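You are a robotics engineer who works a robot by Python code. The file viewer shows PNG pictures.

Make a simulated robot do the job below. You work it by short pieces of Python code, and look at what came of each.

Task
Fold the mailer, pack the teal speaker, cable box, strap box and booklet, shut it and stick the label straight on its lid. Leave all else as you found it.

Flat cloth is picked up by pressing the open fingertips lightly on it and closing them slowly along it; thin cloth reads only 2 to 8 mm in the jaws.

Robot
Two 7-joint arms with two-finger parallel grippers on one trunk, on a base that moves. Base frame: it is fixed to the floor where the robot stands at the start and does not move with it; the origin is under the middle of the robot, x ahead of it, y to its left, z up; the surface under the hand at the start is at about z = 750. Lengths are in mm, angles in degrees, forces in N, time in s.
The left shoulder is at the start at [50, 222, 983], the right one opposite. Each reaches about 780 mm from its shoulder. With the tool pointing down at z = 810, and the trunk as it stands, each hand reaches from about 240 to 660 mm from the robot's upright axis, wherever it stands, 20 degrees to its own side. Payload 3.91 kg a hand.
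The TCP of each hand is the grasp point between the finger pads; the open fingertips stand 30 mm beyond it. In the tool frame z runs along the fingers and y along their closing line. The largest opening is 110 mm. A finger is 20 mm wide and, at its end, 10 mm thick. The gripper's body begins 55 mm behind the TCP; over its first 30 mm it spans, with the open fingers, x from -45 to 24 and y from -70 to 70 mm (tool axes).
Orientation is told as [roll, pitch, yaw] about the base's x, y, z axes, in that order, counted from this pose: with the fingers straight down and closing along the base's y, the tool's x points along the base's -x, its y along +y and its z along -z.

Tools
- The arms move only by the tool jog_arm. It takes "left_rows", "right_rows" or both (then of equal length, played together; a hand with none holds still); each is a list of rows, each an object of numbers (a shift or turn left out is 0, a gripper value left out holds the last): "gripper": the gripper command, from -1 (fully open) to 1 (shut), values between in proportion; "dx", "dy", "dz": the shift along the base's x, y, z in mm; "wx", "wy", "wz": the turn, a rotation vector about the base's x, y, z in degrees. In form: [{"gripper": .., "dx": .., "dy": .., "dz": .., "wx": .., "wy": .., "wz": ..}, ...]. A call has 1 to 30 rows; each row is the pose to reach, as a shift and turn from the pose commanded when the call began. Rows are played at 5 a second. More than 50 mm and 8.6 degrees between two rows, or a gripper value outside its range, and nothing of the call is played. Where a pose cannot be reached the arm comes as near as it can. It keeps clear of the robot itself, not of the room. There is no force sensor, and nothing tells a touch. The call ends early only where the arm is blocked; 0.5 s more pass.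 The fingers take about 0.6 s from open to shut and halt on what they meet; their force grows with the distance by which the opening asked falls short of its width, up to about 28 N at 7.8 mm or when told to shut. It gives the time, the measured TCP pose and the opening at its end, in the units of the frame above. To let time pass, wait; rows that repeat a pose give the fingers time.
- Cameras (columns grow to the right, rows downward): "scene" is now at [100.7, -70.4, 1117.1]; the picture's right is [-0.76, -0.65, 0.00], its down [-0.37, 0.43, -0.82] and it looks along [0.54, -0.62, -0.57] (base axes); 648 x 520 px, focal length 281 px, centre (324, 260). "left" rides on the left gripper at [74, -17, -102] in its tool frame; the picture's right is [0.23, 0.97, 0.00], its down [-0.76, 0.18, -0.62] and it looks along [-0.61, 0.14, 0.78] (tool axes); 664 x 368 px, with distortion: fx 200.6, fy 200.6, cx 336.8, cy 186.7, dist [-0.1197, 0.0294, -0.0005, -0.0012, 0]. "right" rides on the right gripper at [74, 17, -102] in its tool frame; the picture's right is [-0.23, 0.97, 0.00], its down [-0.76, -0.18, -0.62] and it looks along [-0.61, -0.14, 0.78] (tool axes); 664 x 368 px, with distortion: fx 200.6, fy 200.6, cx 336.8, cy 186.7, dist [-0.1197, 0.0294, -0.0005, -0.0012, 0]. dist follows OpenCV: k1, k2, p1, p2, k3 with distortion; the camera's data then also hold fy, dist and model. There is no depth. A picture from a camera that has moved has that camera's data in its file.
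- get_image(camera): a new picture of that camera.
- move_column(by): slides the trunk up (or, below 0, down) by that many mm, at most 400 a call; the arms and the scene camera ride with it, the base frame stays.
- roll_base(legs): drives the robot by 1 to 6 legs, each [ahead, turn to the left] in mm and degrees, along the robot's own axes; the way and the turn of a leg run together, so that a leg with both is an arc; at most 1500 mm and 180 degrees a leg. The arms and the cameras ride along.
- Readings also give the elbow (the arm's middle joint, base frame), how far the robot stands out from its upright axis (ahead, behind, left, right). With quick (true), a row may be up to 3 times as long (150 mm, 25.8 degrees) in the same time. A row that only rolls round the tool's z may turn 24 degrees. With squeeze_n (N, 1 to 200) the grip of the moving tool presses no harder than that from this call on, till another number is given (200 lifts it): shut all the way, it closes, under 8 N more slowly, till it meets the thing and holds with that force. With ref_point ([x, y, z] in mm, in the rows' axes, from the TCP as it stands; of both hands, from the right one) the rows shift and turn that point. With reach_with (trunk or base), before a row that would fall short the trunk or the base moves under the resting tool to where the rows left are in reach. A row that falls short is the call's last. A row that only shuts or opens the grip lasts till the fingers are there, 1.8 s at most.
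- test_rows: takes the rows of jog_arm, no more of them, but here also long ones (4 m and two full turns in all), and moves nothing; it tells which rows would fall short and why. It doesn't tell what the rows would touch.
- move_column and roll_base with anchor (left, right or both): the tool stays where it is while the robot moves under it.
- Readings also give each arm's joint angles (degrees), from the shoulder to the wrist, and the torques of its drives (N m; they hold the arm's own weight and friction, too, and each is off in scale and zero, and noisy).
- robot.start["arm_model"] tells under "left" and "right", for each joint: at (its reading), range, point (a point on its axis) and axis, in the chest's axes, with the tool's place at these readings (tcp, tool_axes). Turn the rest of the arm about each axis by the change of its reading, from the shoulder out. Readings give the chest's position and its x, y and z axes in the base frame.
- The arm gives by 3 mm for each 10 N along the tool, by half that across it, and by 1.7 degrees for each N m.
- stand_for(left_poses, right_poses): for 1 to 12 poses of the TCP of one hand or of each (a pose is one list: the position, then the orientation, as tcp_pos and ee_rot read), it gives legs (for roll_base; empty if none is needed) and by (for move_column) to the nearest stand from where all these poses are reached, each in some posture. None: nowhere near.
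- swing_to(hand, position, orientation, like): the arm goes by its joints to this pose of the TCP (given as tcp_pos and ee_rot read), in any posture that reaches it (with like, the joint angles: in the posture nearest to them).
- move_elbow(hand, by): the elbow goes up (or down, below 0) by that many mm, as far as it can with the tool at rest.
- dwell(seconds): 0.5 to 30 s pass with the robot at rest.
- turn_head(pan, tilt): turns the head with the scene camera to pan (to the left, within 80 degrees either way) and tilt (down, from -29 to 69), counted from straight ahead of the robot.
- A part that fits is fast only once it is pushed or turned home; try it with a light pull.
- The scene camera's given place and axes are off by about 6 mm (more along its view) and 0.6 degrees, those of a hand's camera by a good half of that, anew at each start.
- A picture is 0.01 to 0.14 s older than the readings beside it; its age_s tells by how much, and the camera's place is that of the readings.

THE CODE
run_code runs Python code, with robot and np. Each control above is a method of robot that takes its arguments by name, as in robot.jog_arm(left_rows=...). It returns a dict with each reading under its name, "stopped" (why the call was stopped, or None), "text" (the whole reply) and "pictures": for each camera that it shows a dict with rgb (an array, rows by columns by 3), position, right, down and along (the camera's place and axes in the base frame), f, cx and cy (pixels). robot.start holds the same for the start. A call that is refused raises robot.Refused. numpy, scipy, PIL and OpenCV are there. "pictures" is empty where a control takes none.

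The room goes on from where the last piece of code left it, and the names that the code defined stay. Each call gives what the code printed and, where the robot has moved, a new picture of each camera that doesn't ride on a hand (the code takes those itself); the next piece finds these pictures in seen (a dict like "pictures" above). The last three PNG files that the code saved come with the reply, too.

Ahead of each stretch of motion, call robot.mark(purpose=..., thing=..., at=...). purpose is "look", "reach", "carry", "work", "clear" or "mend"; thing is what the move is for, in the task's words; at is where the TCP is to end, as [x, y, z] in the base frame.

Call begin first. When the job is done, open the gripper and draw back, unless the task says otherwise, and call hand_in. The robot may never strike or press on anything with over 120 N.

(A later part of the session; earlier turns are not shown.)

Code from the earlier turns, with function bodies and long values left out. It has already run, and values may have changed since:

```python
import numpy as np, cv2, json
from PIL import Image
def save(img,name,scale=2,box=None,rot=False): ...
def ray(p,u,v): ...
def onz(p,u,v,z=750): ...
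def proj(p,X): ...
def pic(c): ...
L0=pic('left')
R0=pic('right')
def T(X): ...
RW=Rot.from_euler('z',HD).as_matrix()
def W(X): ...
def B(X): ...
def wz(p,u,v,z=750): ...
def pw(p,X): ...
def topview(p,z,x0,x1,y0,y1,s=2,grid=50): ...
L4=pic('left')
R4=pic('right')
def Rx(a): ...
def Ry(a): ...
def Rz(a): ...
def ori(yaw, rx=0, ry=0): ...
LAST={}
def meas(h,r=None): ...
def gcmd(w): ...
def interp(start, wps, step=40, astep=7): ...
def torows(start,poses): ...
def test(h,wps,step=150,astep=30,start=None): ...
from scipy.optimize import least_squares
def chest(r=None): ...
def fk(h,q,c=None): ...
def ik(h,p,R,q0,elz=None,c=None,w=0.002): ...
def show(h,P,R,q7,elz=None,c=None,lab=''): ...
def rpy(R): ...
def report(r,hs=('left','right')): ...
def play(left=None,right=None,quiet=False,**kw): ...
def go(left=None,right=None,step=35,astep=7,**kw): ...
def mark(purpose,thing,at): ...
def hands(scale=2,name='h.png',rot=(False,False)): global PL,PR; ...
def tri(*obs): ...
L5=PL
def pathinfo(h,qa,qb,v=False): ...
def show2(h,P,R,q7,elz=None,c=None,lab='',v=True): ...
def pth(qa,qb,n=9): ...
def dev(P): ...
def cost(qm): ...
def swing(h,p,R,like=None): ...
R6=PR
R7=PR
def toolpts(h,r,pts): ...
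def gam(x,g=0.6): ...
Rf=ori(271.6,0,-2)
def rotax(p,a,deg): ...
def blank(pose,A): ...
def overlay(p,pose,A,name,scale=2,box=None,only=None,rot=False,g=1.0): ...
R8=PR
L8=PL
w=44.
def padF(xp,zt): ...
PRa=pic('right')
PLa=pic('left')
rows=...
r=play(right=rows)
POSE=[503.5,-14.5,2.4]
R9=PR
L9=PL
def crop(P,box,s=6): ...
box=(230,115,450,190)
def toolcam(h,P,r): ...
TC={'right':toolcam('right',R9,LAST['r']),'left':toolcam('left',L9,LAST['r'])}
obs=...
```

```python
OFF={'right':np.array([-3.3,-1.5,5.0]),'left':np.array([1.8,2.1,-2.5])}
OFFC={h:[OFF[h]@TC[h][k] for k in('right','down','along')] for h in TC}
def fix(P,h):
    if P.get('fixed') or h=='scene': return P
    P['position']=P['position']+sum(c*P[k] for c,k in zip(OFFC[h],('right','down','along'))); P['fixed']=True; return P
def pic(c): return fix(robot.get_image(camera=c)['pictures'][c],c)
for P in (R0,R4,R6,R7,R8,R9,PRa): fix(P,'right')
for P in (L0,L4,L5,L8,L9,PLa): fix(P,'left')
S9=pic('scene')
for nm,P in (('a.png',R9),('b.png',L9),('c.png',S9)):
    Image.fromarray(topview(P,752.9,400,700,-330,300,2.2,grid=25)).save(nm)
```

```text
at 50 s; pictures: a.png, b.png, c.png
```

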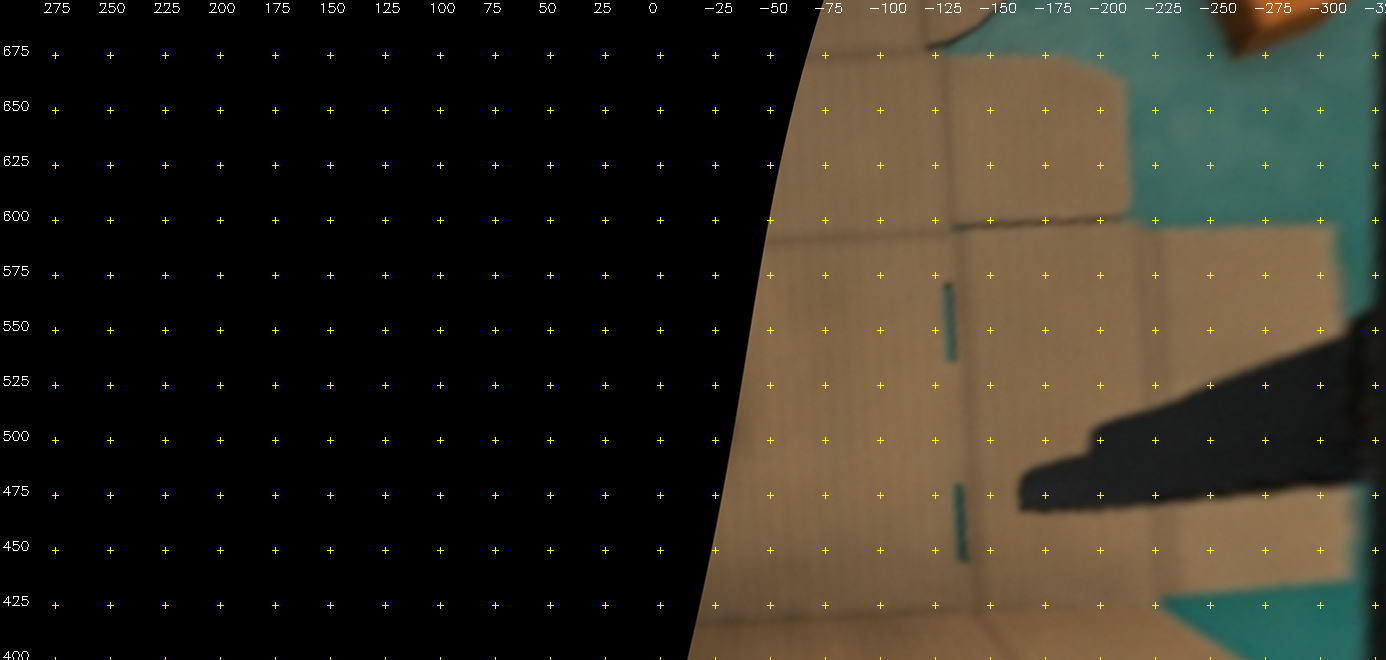

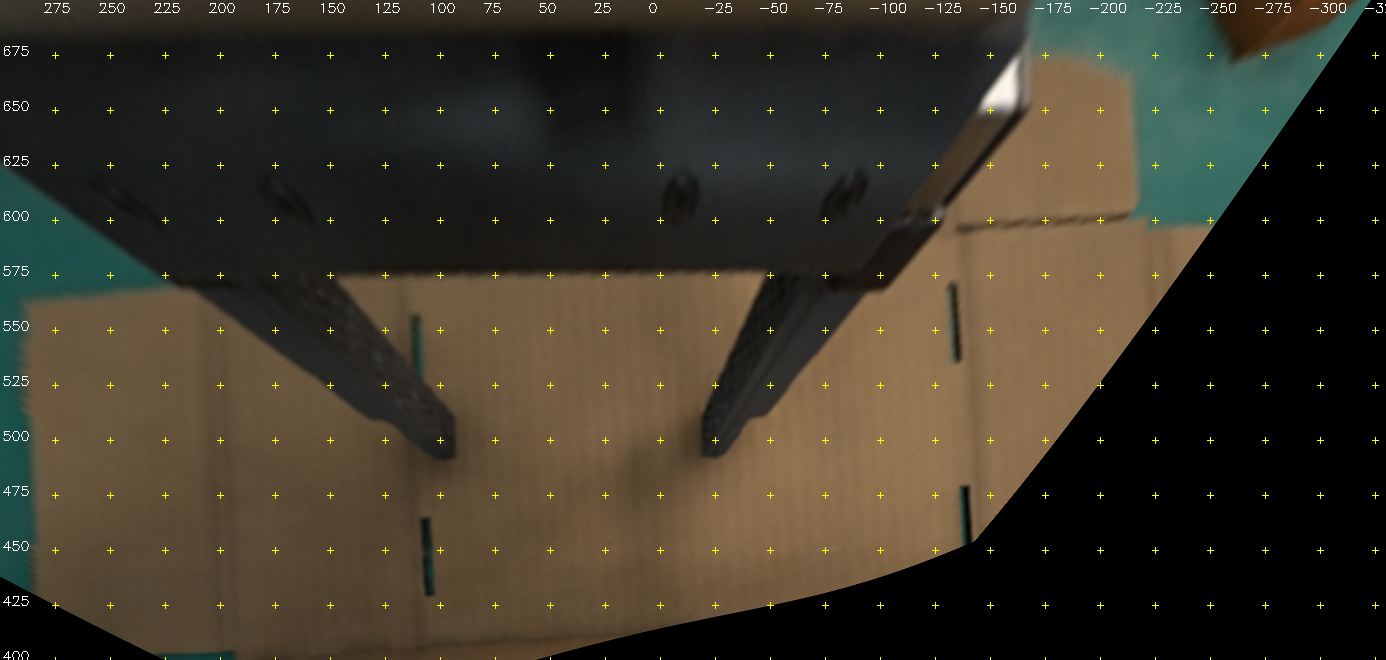

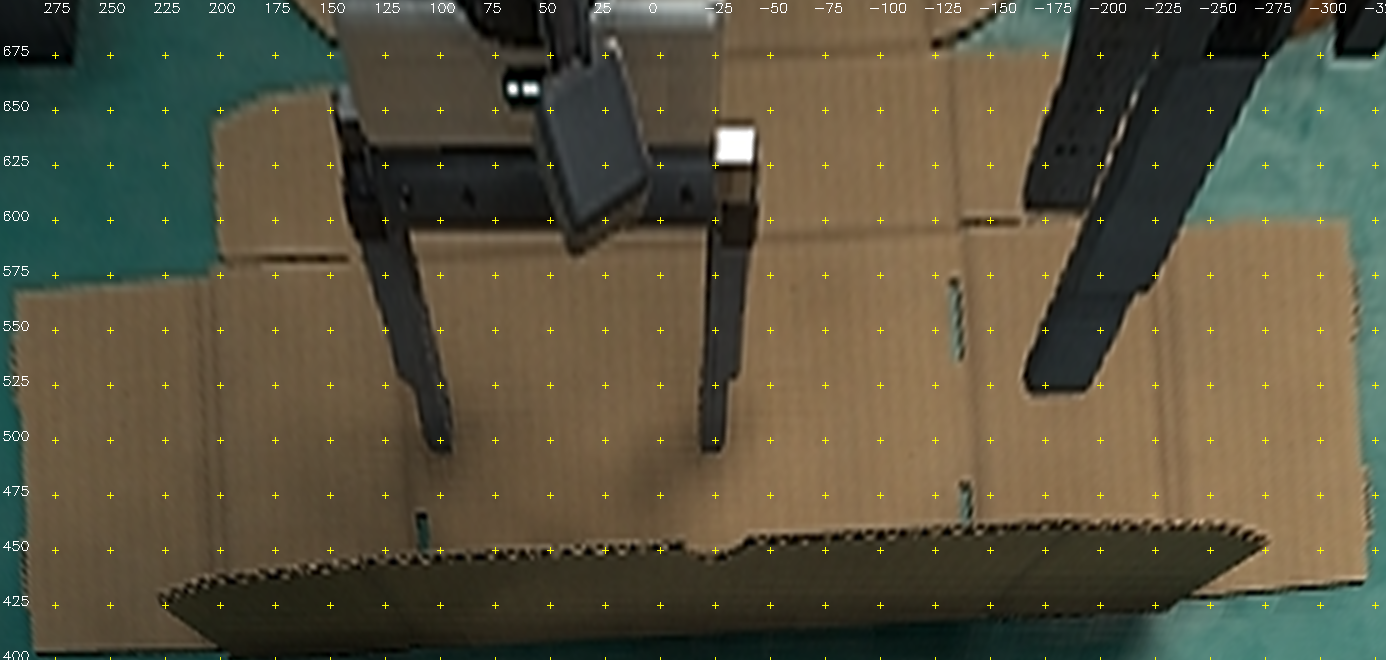

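```python
HX,HY=86.0,127.0
def blank(pose,A):
    g=lambda k:A.get(k,0.)
    M0=np.eye(4); M0[:3,:3]=Rz(pose[2]); M0[:3,3]=[pose[0],pose[1],pose[3] if len(pose)>3 else 751.5]
    out={}; zt=1.4
    def add(n,M,pts): P=np.array([[u,v,zt,1] for u,v in pts])@M.T; out[n]=P[:,:3]; out['M'+n]=M
    add('floor',M0,[(-HX,-HY),(-HX,HY),(HX,HY),(HX,-HY)])
    MF=M0@rotax((-HX,0,0),(0,1,0),g('F')); add('F',MF,[(-HX,-125),(-HX,125),(-HX-84.5,125),(-HX-84.5,11),(-HX-75,5),(-HX-75,-5),(-HX-84.5,-11),(-HX-84.5,-125)])
    MB=M0@rotax((HX,0,0),(0,-1,0),g('B')); add('B',MB,[(HX,-125),(HX,125),(HX+82,125),(HX+82,-125)])
    x0=HX+82; ML=MB@rotax((x0,0,0),(0,-1,0),g('L')); add('L',ML,[(x0,-117),(x0,117),(x0+168,117),(x0+168,-117)])
    x1=x0+168; MT=ML@rotax((x1,0,0),(0,-1,0),g('T')); add('T',MT,[(x1,-112),(x1,112),(x1+59,112),(x1+71,107),(x1+76,95),(x1+76,-95),(x1+71,-107),(x1+59,-112)])
    for s,n in((1,'l'),(-1,'r')):
        add('EF'+n,MF@rotax((0,s*125,0),(s,0,0),g('EF'+n)),[(-HX-4,s*125),(-HX-4,s*208),(-HX-65,s*208),(-HX-78,s*181),(-HX-81.5,s*125)])
        add('EB'+n,MB@rotax((0,s*125,0),(s,0,0),g('EB'+n)),[(HX+3,s*125),(HX+3,s*208),(HX+64,s*208),(HX+76,s*181),(HX+79.5,s*125)])
        MS=M0@rotax((0,s*HY,0),(s,0,0),g('S'+n)); add('S'+n,MS,[(-HX-2,s*HY),(HX+1,s*HY),(HX+1,s*(HY+85)),(-HX-2,s*(HY+85))])
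        MR=MS@rotax((0,s*(HY+85),0),(s,0,0),g('R'+n)); add('R'+n,MR,[(-84,s*(HY+85)),(84,s*(HY+85)),(84,s*(HY+92)),(-84,s*(HY+92))])
        y0=HY+92; MI=MR@rotax((0,s*y0,0),(s,0,0),g('I'+n))
        add('I'+n,MI,[(-84,s*y0),(84,s*y0),(81,s*(y0+82)),(62,s*(y0+82)),(61,s*(y0+85)),(31,s*(y0+85)),(30,s*(y0+82)),(-30,s*(y0+82)),(-31,s*(y0+85)),(-61,s*(y0+85)),(-62,s*(y0+82)),(-81,s*(y0+82))])
        add('W'+n,ML@rotax((0,s*117,0),(s,0,0),g('W'+n)),[(x0+2,s*117),(x0+8,s*137),(x0+25,s*159),(x0+48,s*178),(x0+72,s*191),(x0+137,s*191),(x0+160,s*117)])
        for k,(a,b) in enumerate(((-64,-28),(28,64))): add('slot%s%d'%(n,k),M0,[(a,s*120),(b,s*120),(b,s*124.5),(a,s*124.5)])
    return out
POSE=[500.4,-13.5,3.4]
def bw(u,v,z): return Rz(POSE[2])@np.array([u,v,0.])+np.array([POSE[0],POSE[1],z])
def wb(X): return Rz(-POSE[2])@(np.array(X,float)-np.array([POSE[0],POSE[1],0]))
def bo(yaw,rx=0,ry=0): return Rz(POSE[2])@ori(yaw,rx,ry)
def cs(a): return np.cos(np.radians(a))
def sn(a): return np.sin(np.radians(a))
mark('work','mailer front wall',bw(-29,-108,791))
Rr=bo(270)
def tipF(u,zt): return (bw(u-10,-108,zt+30),Rr,1.)
L=[((501,37,790),None,110,2),(bw(24,57,790),bo(0),110,2),(bw(24,57,775),bo(0),110,3)]
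Rw=[(bw(-135,-108,880),Rr,1.,3),tipF(-130,835),tipF(-129,820)+(2,),tipF(-120,819)]
r=go(left=L,right=Rw)
rows=[tipF(-104,819),tipF(-88,819)]+[tipF(-86-68*cs(t),751.5+68*sn(t)) for t in (104,120,135,149,161,169,172.5,172.5)]
r=play(right=rows)
print(r['right_joint torques'],r['left_joint torques'])
PRa=pic('right');PLa=pic('left')
rows=[tipF(-86-68*cs(t),751.5+68*sn(t)) for t in (160,142,124,106,90)]+[tipF(-104,822),(bw(-122,-120,856),Rr,20.)]
mark('clear','mailer front wall',rows[-1][0])
r=play(right=rows)
PR=pic('right');PL=pic('left');PS=pic('scene')
Image.fromarray(np.vstack([overlay(PRa,POSE,{'F':170},None),overlay(PLa,POSE,{'F':170},None,rot=True)])).save('a.png')
Image.fromarray(np.vstack([overlay(PR,POSE,{'F':88},None),overlay(PS,POSE,{'F':88},None,3.32,(130,200,530,340))])).save('b.png')
```

```text
left at [522.   47.3 782.6] err [1.1 2.5 7.6] rot err [-0.1 -0.2 -0.2] w 109.6 q [91, 13, -93, 68, -88, 87, -122] el [344. 273. 988.]
right at [ 378.2 -129.7  849. ] err [ 1.1 -0.7  0. ] rot err [-0.2 -0.   0.2] w 0.0 q [92, 40, -82, 115, -84, 98, -18] el [ 287. -401.  995.]
t 52.3 chest [ -2.4   1.8 983.1] stopped None
left at [521.9  47.3 782.6] err [0.9 2.4 7.6] rot err [-0.1 -0.4 -0.1] w 109.6 q [90, 13, -93, 68, -88, 87, -122] el [344. 271. 984.]
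right at [ 477.8 -122.5  802.9] err [-0.5  0.5 12.5] rot err [-0.4 -0.3  0.3] w 0.0 q [87, 31, -85, 90, -92, 94, -35] el [ 313. -355.  972.]
t 54.5 chest [ -5.    1.8 983.5] stopped None
[5.16, -2.19, 0.3, -0.87, -1.06, -2.15, 0.1] [9.22, -1.85, 2.86, -0.59, 0.44, -0.12, -0.07]
left at [522.   47.3 782.6] err [1.1 2.5 7.6] rot err [ 0.1  0.  -0.2] w 109.6 q [91, 13, -93, 68, -88, 88, -122] el [342. 271. 981.]
right at [ 386.6 -138.3  855.9] err [ 0.9  2.3 -0.1] rot err [-0.2  0.1  0.2] w 19.9 q [93, 42, -81, 113, -83, 99, -21] el [ 284. -405.  997.]
t 56.6 chest [-3.500e+00  9.000e-01  9.816e+02] stopped None
at 57 s; pictures: scene, a.png, b.png
```

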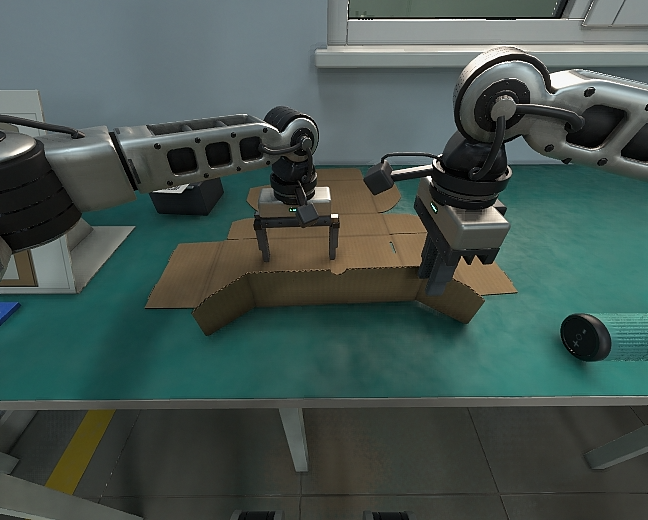

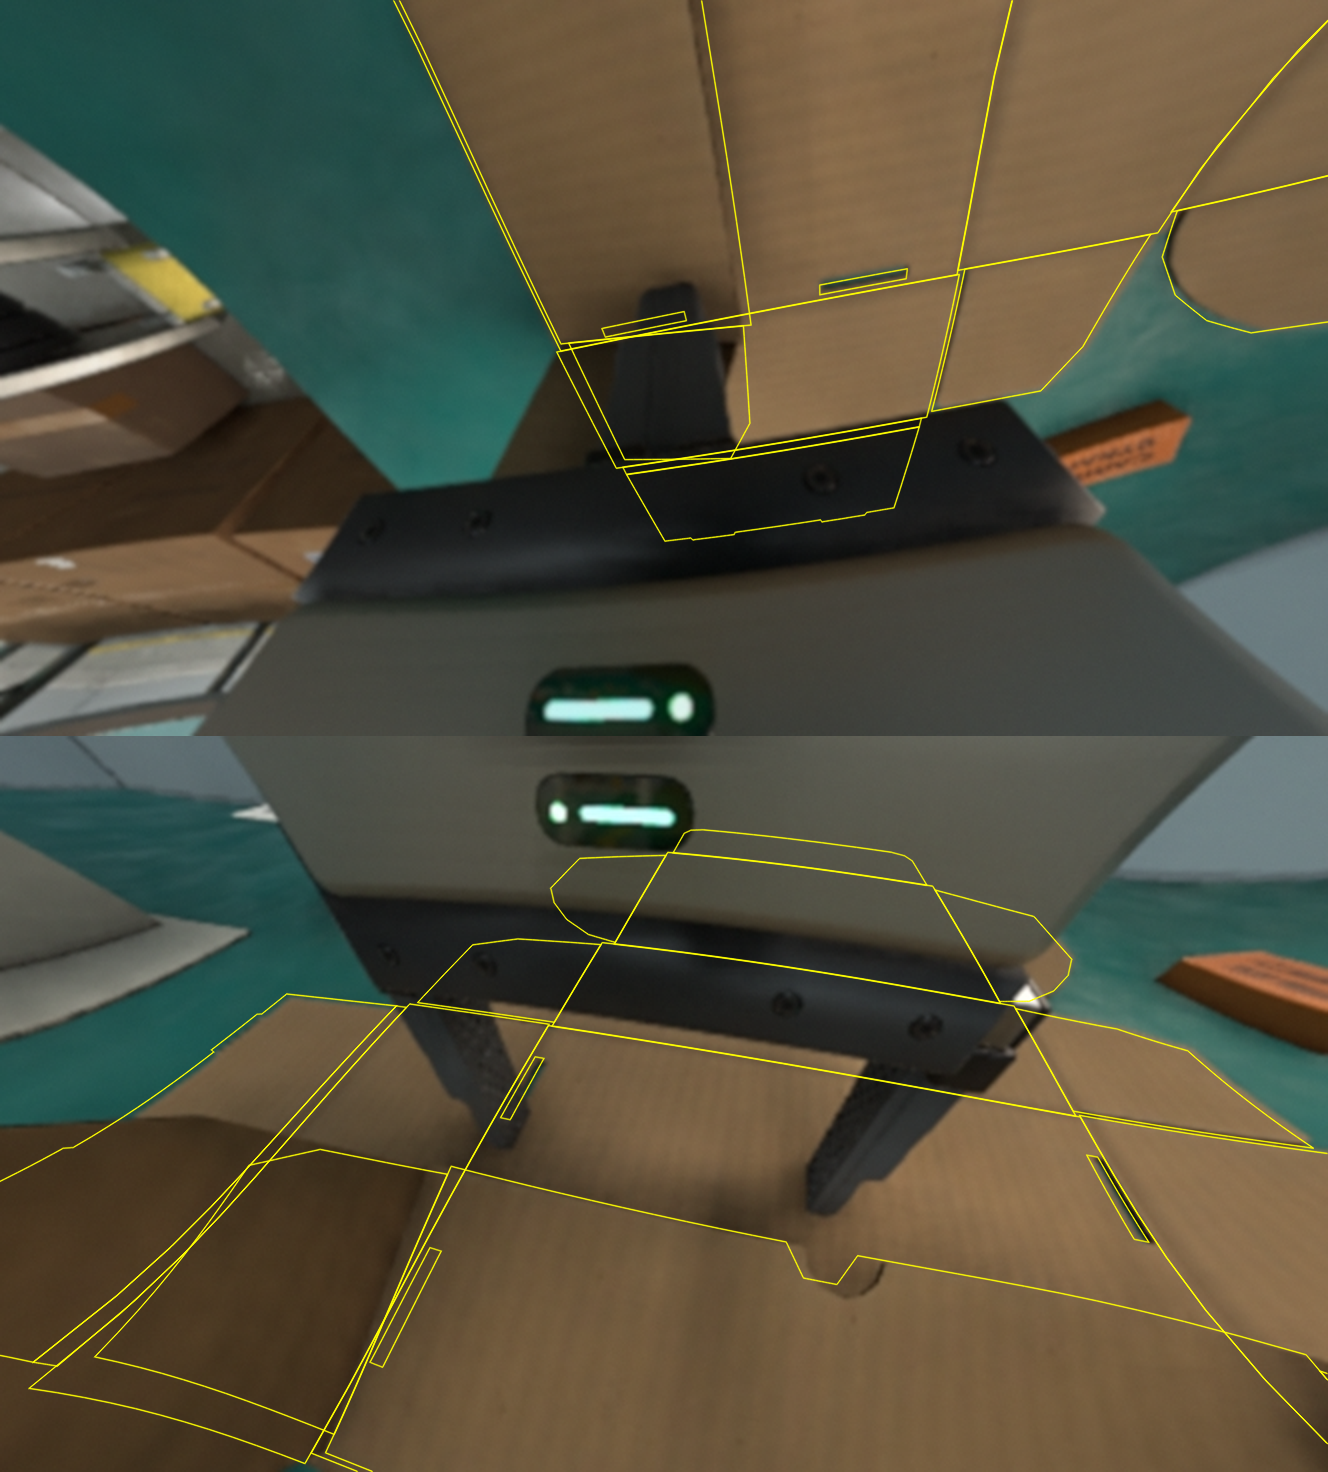

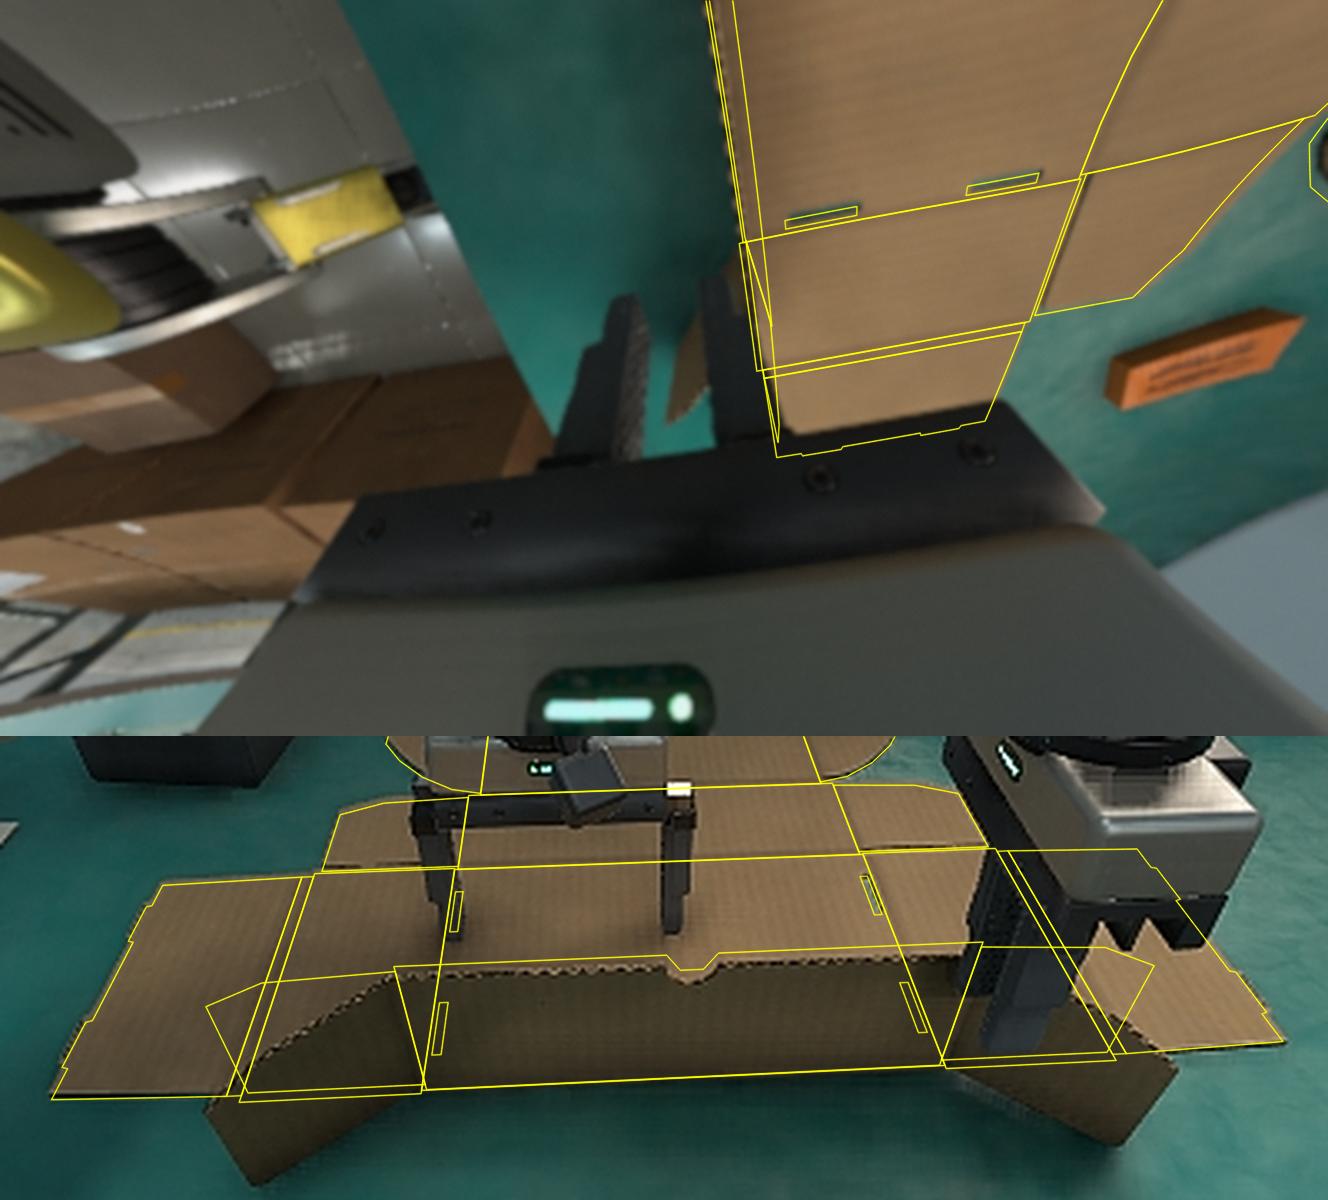

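```python
def fit(obs,A,free,pose=None,freepose=False):
    pose=list(pose or POSE)
    def f(x):
        AA=dict(A); AA.update(zip(free,x)); pp=list(x[len(free):]) if freepose else pose
        m=blank(pp,AA); return np.concatenate([pw(P,m[n][i])[0]-np.array(uv) for P,n,i,uv in obs])
    s=least_squares(f,[A.get(k,0.) for k in free]+(pose[:3] if freepose else []))
    print(dict(zip(free,s.x.round(1))),s.x[len(free):].round(1),'res',s.fun.round(1)); 
    AA=dict(A); AA.update(zip(free,s.x)); return AA
def px(x,y,s,box,yo=0): return (x/s+box[0]-0.5,(y-yo)/s+box[1]-0.5)
bx=(130,200)
A=fit([(PS,'EFl',1,px(255,1187,3.32,bx,736)),(PS,'EFl',2,px(205,1111,3.32,bx,736)),(PS,'F',2,px(394,972,3.32,bx,736)),(PS,'EFr',1,px(1122,1146,3.32,bx,736)),(PS,'EFr',2,px(1177,1068,3.32,bx,736))],{'F':82,'EFl':-35,'EFr':-35},['F','EFl','EFr'])
Image.fromarray(np.vstack([overlay(PR,POSE,A,None),overlay(PS,POSE,A,None,3.32,(130,200,530,350))])).save('b.png')
```

```text
{'F': np.float64(84.6), 'EFl': np.float64(-35.6), 'EFr': np.float64(-37.0)} [] res [ 0.3 -0.5  1.2 -0.3 -0.7  0.9 -1.7 -0.6 -1.2 -0.3]
at 57 s; pictures: b.png
```

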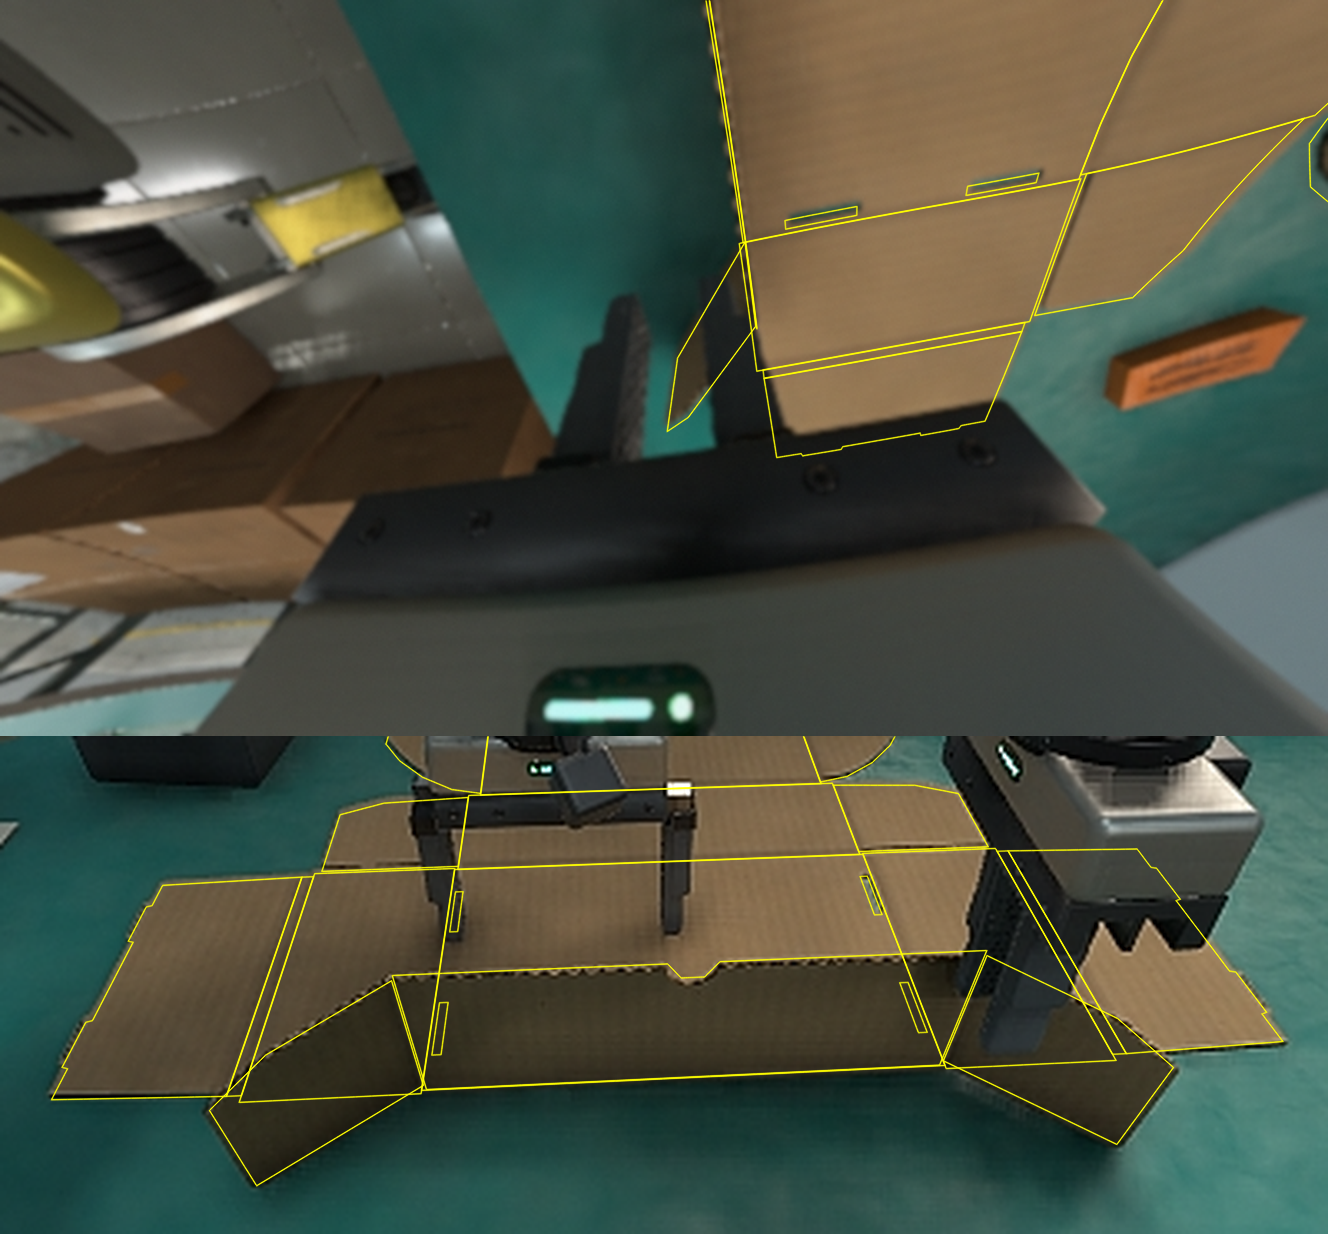

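```python
def frontear(s,phis,Rh,r=55,uh=-92.,zt=810,uback=-97.5):
    rows=[]
    for ph in phis:
        d=np.array([sn(ph),s*cs(ph)]); nn=np.array([-cs(ph),s*sn(ph)])
        c=np.array([uh,s*125])+r*d+(1.5+5*abs(cs(ph))+10*abs(sn(ph)))*nn
        far=c[0]-5; near=min(far-14,uback)
        rows.append((bw((far+near)/2,c[1],zt+30),Rh,far-near))
    return rows
Rr=bo(270)
rows=frontear(-1,[-48,-42,-25,-5,15,35,55,72,88,104,120,135,148,158,165,165],Rr)
for p,_,w in rows: print(wb(p).round(1),round(w,1))
mark('work','mailer right front ear',rows[-1][0])
pre=[(bw(-150,-135,848),Rr,16.)]
r=play(right=pre+rows)
print(r['right_joint torques'],r['left_joint torques'])
PRa=pic('right');PLa=pic('left')
A2=dict(A,EFr=165)
Image.fromarray(np.vstack([overlay(PRa,POSE,A2,None),overlay(PLa,POSE,A2,None,rot=True)])).save('a.png')
```

```text
[-153.1 -152.7  840. ] 14.0
[-149.7 -157.9  840. ] 14.0
[-136.5 -170.5  840. ] 14.0
[-116.1 -179.1  840. ] 14.0
[ -98.4 -180.4  840. ] 14.0
[ -86.1 -176.6  840. ] 22.8
[ -78.3 -166.8  840. ] 38.3
[ -73.  -153.9  840. ] 48.9
[ -70.  -138.6  840. ] 55.1
[ -69.1 -123.7  840. ] 56.9
[ -70.3 -108.5  840. ] 54.5
[-73.5 -94.7 840. ] 48.0
[-78.  -84.2 840. ] 39.0
[-82.4 -77.7 840. ] 30.3
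[-85.8 -74.2 840. ] 23.3
[-85.8 -74.2 840. ] 23.3
left at [523.3  46.9 782.8] err [2.3 2.1 7.8] rot err [ 0.  -0.3  0. ] w 109.5 q [91, 13, -93, 68, -88, 87, -122] el [339. 272. 986.]
right at [418.8 -93.3 839.3] err [-0.4 -0.7 -0.7] rot err [-0.1  0.1 -0.1] w 23.8 q [92, 31, -83, 103, -87, 98, -22] el [ 314. -359.  992.]
t 60.2 chest [ -4.    2.6 981.3] stopped None
[12.38, 0.16, 6.02, 0.45, 0.2, 0.08, -0.04] [8.57, -1.91, 2.3, -0.18, 0.4, -0.25, -0.12]
at 60 s; pictures: scene, a.png
```

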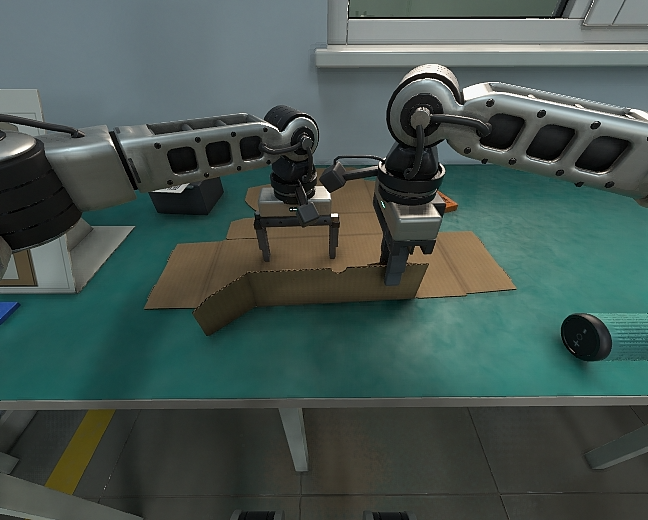

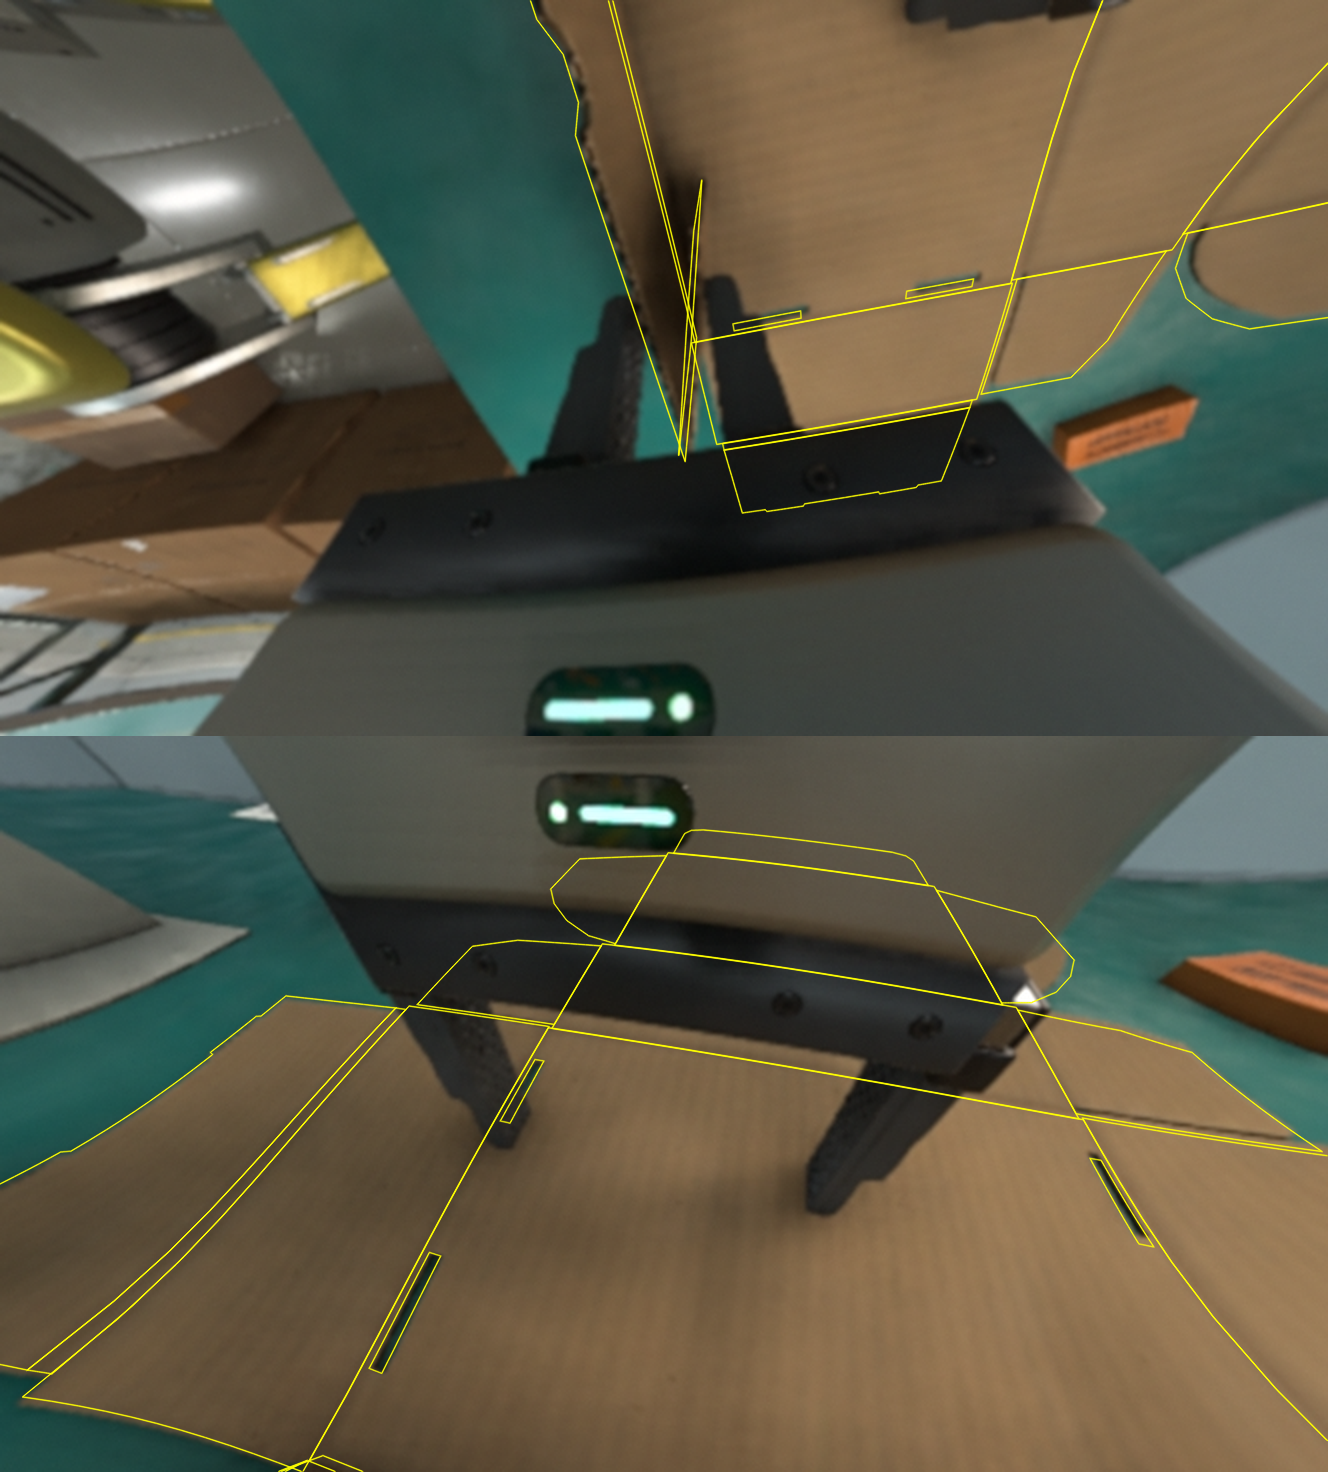

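```python
rows=frontear(-1,[150,130,110,90,72],Rr,uh=-90,uback=-100)
rows=[(p+np.array([0,0,dz]),R,w) for (p,R,w),dz in zip(rows,(0,0,2,6,16))]
rows+=interp(rows[-1],[(bw(-50,-170,895),bo(285),60)])
mark('clear','mailer right front ear',rows[-1][0])
r=play(right=rows)
PR=pic('right');PL=pic('left');PS=pic('scene')
POSE=[502.3,-13,4.1]
A['EFr']=83
Image.fromarray(np.vstack([overlay(PR,POSE,A,None),overlay(PS,POSE,A,None,3.32,(130,200,530,350))])).save('b.png')
overlay(PL,POSE,A,'a.png',rot=True)
```

```text
left at [523.3  46.9 782.8] err [2.3 2.1 7.8] rot err [ 0.  -0.3  0. ] w 109.5 q [91, 13, -93, 68, -88, 87, -122] el [339. 272. 986.]
right at [ 460.2 -187.6  895.1] err [-0.4 -1.5  0.1] rot err [0.  0.  0.2] w 62.5 q [96, 41, -79, 94, -84, 105, -54] el [ 282. -401. 1010.]
t 62.5 chest [ -4.1   2.5 981.3] stopped None
at 63 s; pictures: scene, b.png, a.png
```

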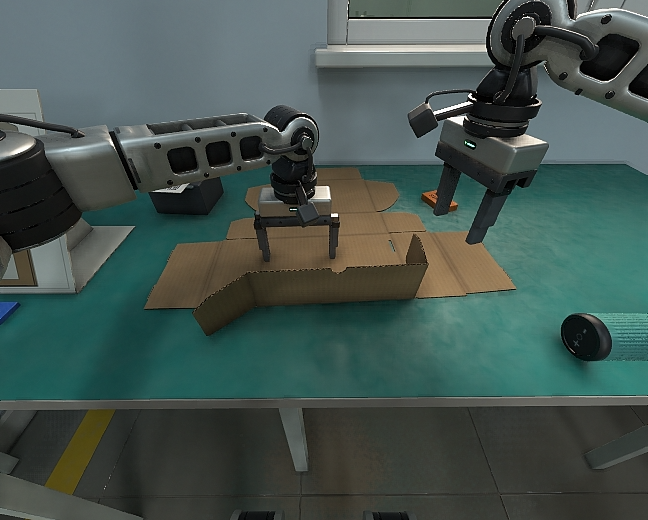

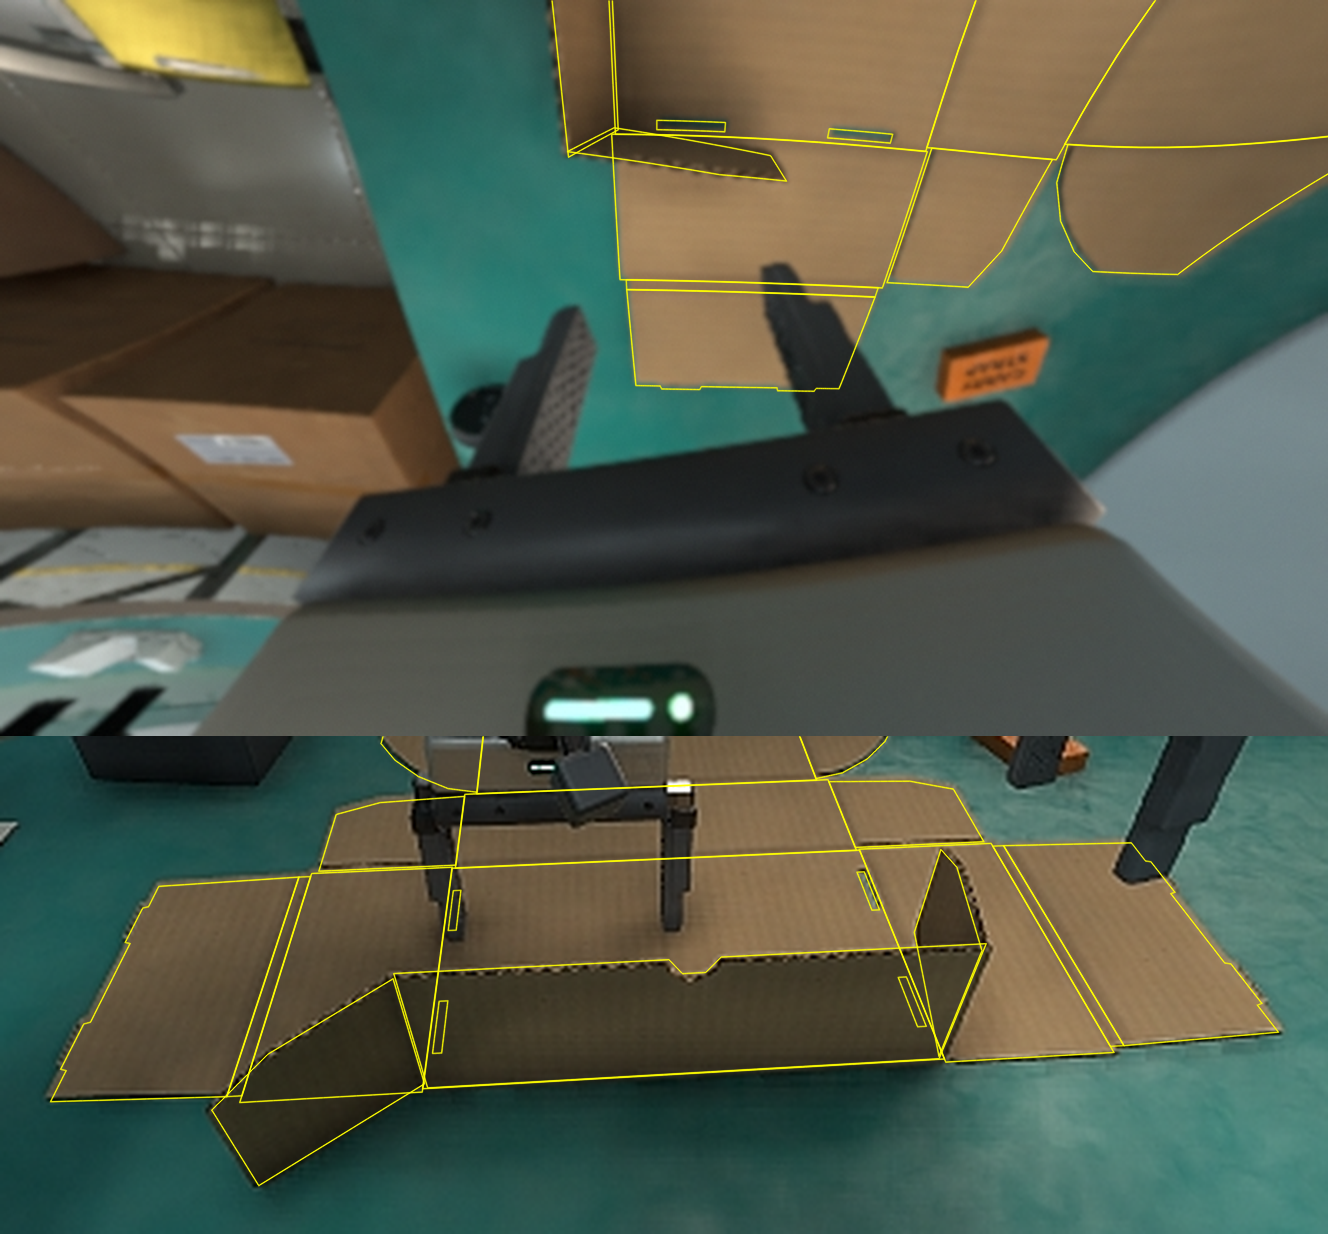

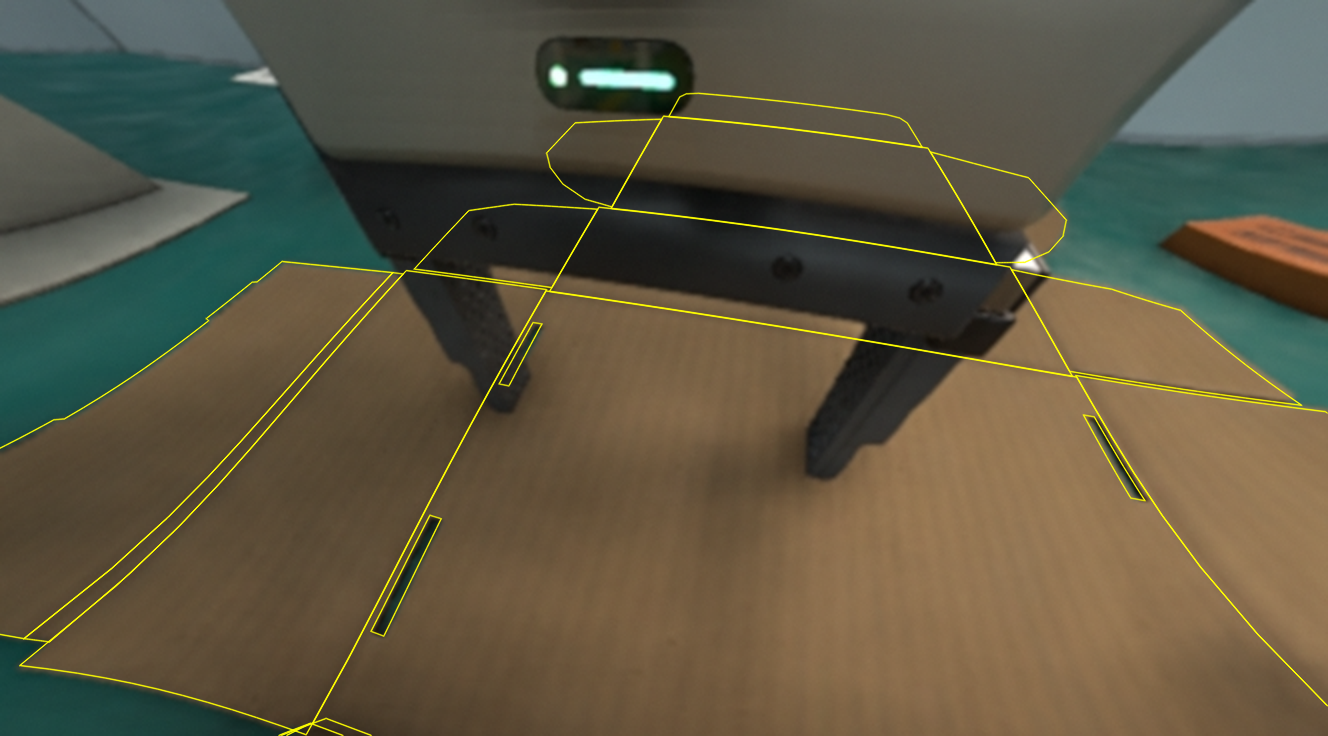

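```python
mark('carry','mailer',(353.5,43,787))
L=[(bw(22,56,789),bo(0),110,2),(bw(-66,32,787),bo(0),110,3),(bw(-76,30,787),bo(0),110,1),((360,42,787),ori(0),110,5),((353.5,43,787),ori(0),110,2),((362,43,790),ori(0),110,1),((420,55,791),ori(0),110,2)]
Rw=[((545,-160,890),ori(360),110,16)]
print(test('right',Rw+[((550,-158,781),ori(360),110),((550,-70,790),ori(360),0)]))
r=go(left=L,right=Rw)
PR=pic('right');PL=pic('left');PS=pic('scene')
POSE=[428,0,0]
Image.fromarray(np.vstack([overlay(PR,POSE,A,None,rot=True),overlay(PL,POSE,A,None,rot=True)])).save('a.png')
Image.fromarray(topview(PS,752.9,300,700,-330,330,2,grid=25)).save('b.png')
```

```text
every row is in reach
left at [419.7  58.2 791.6] err [-0.3  3.2  0.6] rot err [-0.1 -0.1  0.1] w 109.9 q [93, 25, -93, 100, -88, 87, -105] el [325. 331. 994.]
right at [ 543.4 -160.3  889.7] err [-1.6 -0.3 -0.3] rot err [ 0.1  0.1 -0.2] w 110.0 q [96, 26, -80, 67, -90, 104, -138] el [ 321. -331. 1014.]
t 66.9 chest [ -2.6   1.1 980.4] stopped None
at 67 s; pictures: scene, a.png, b.png
```

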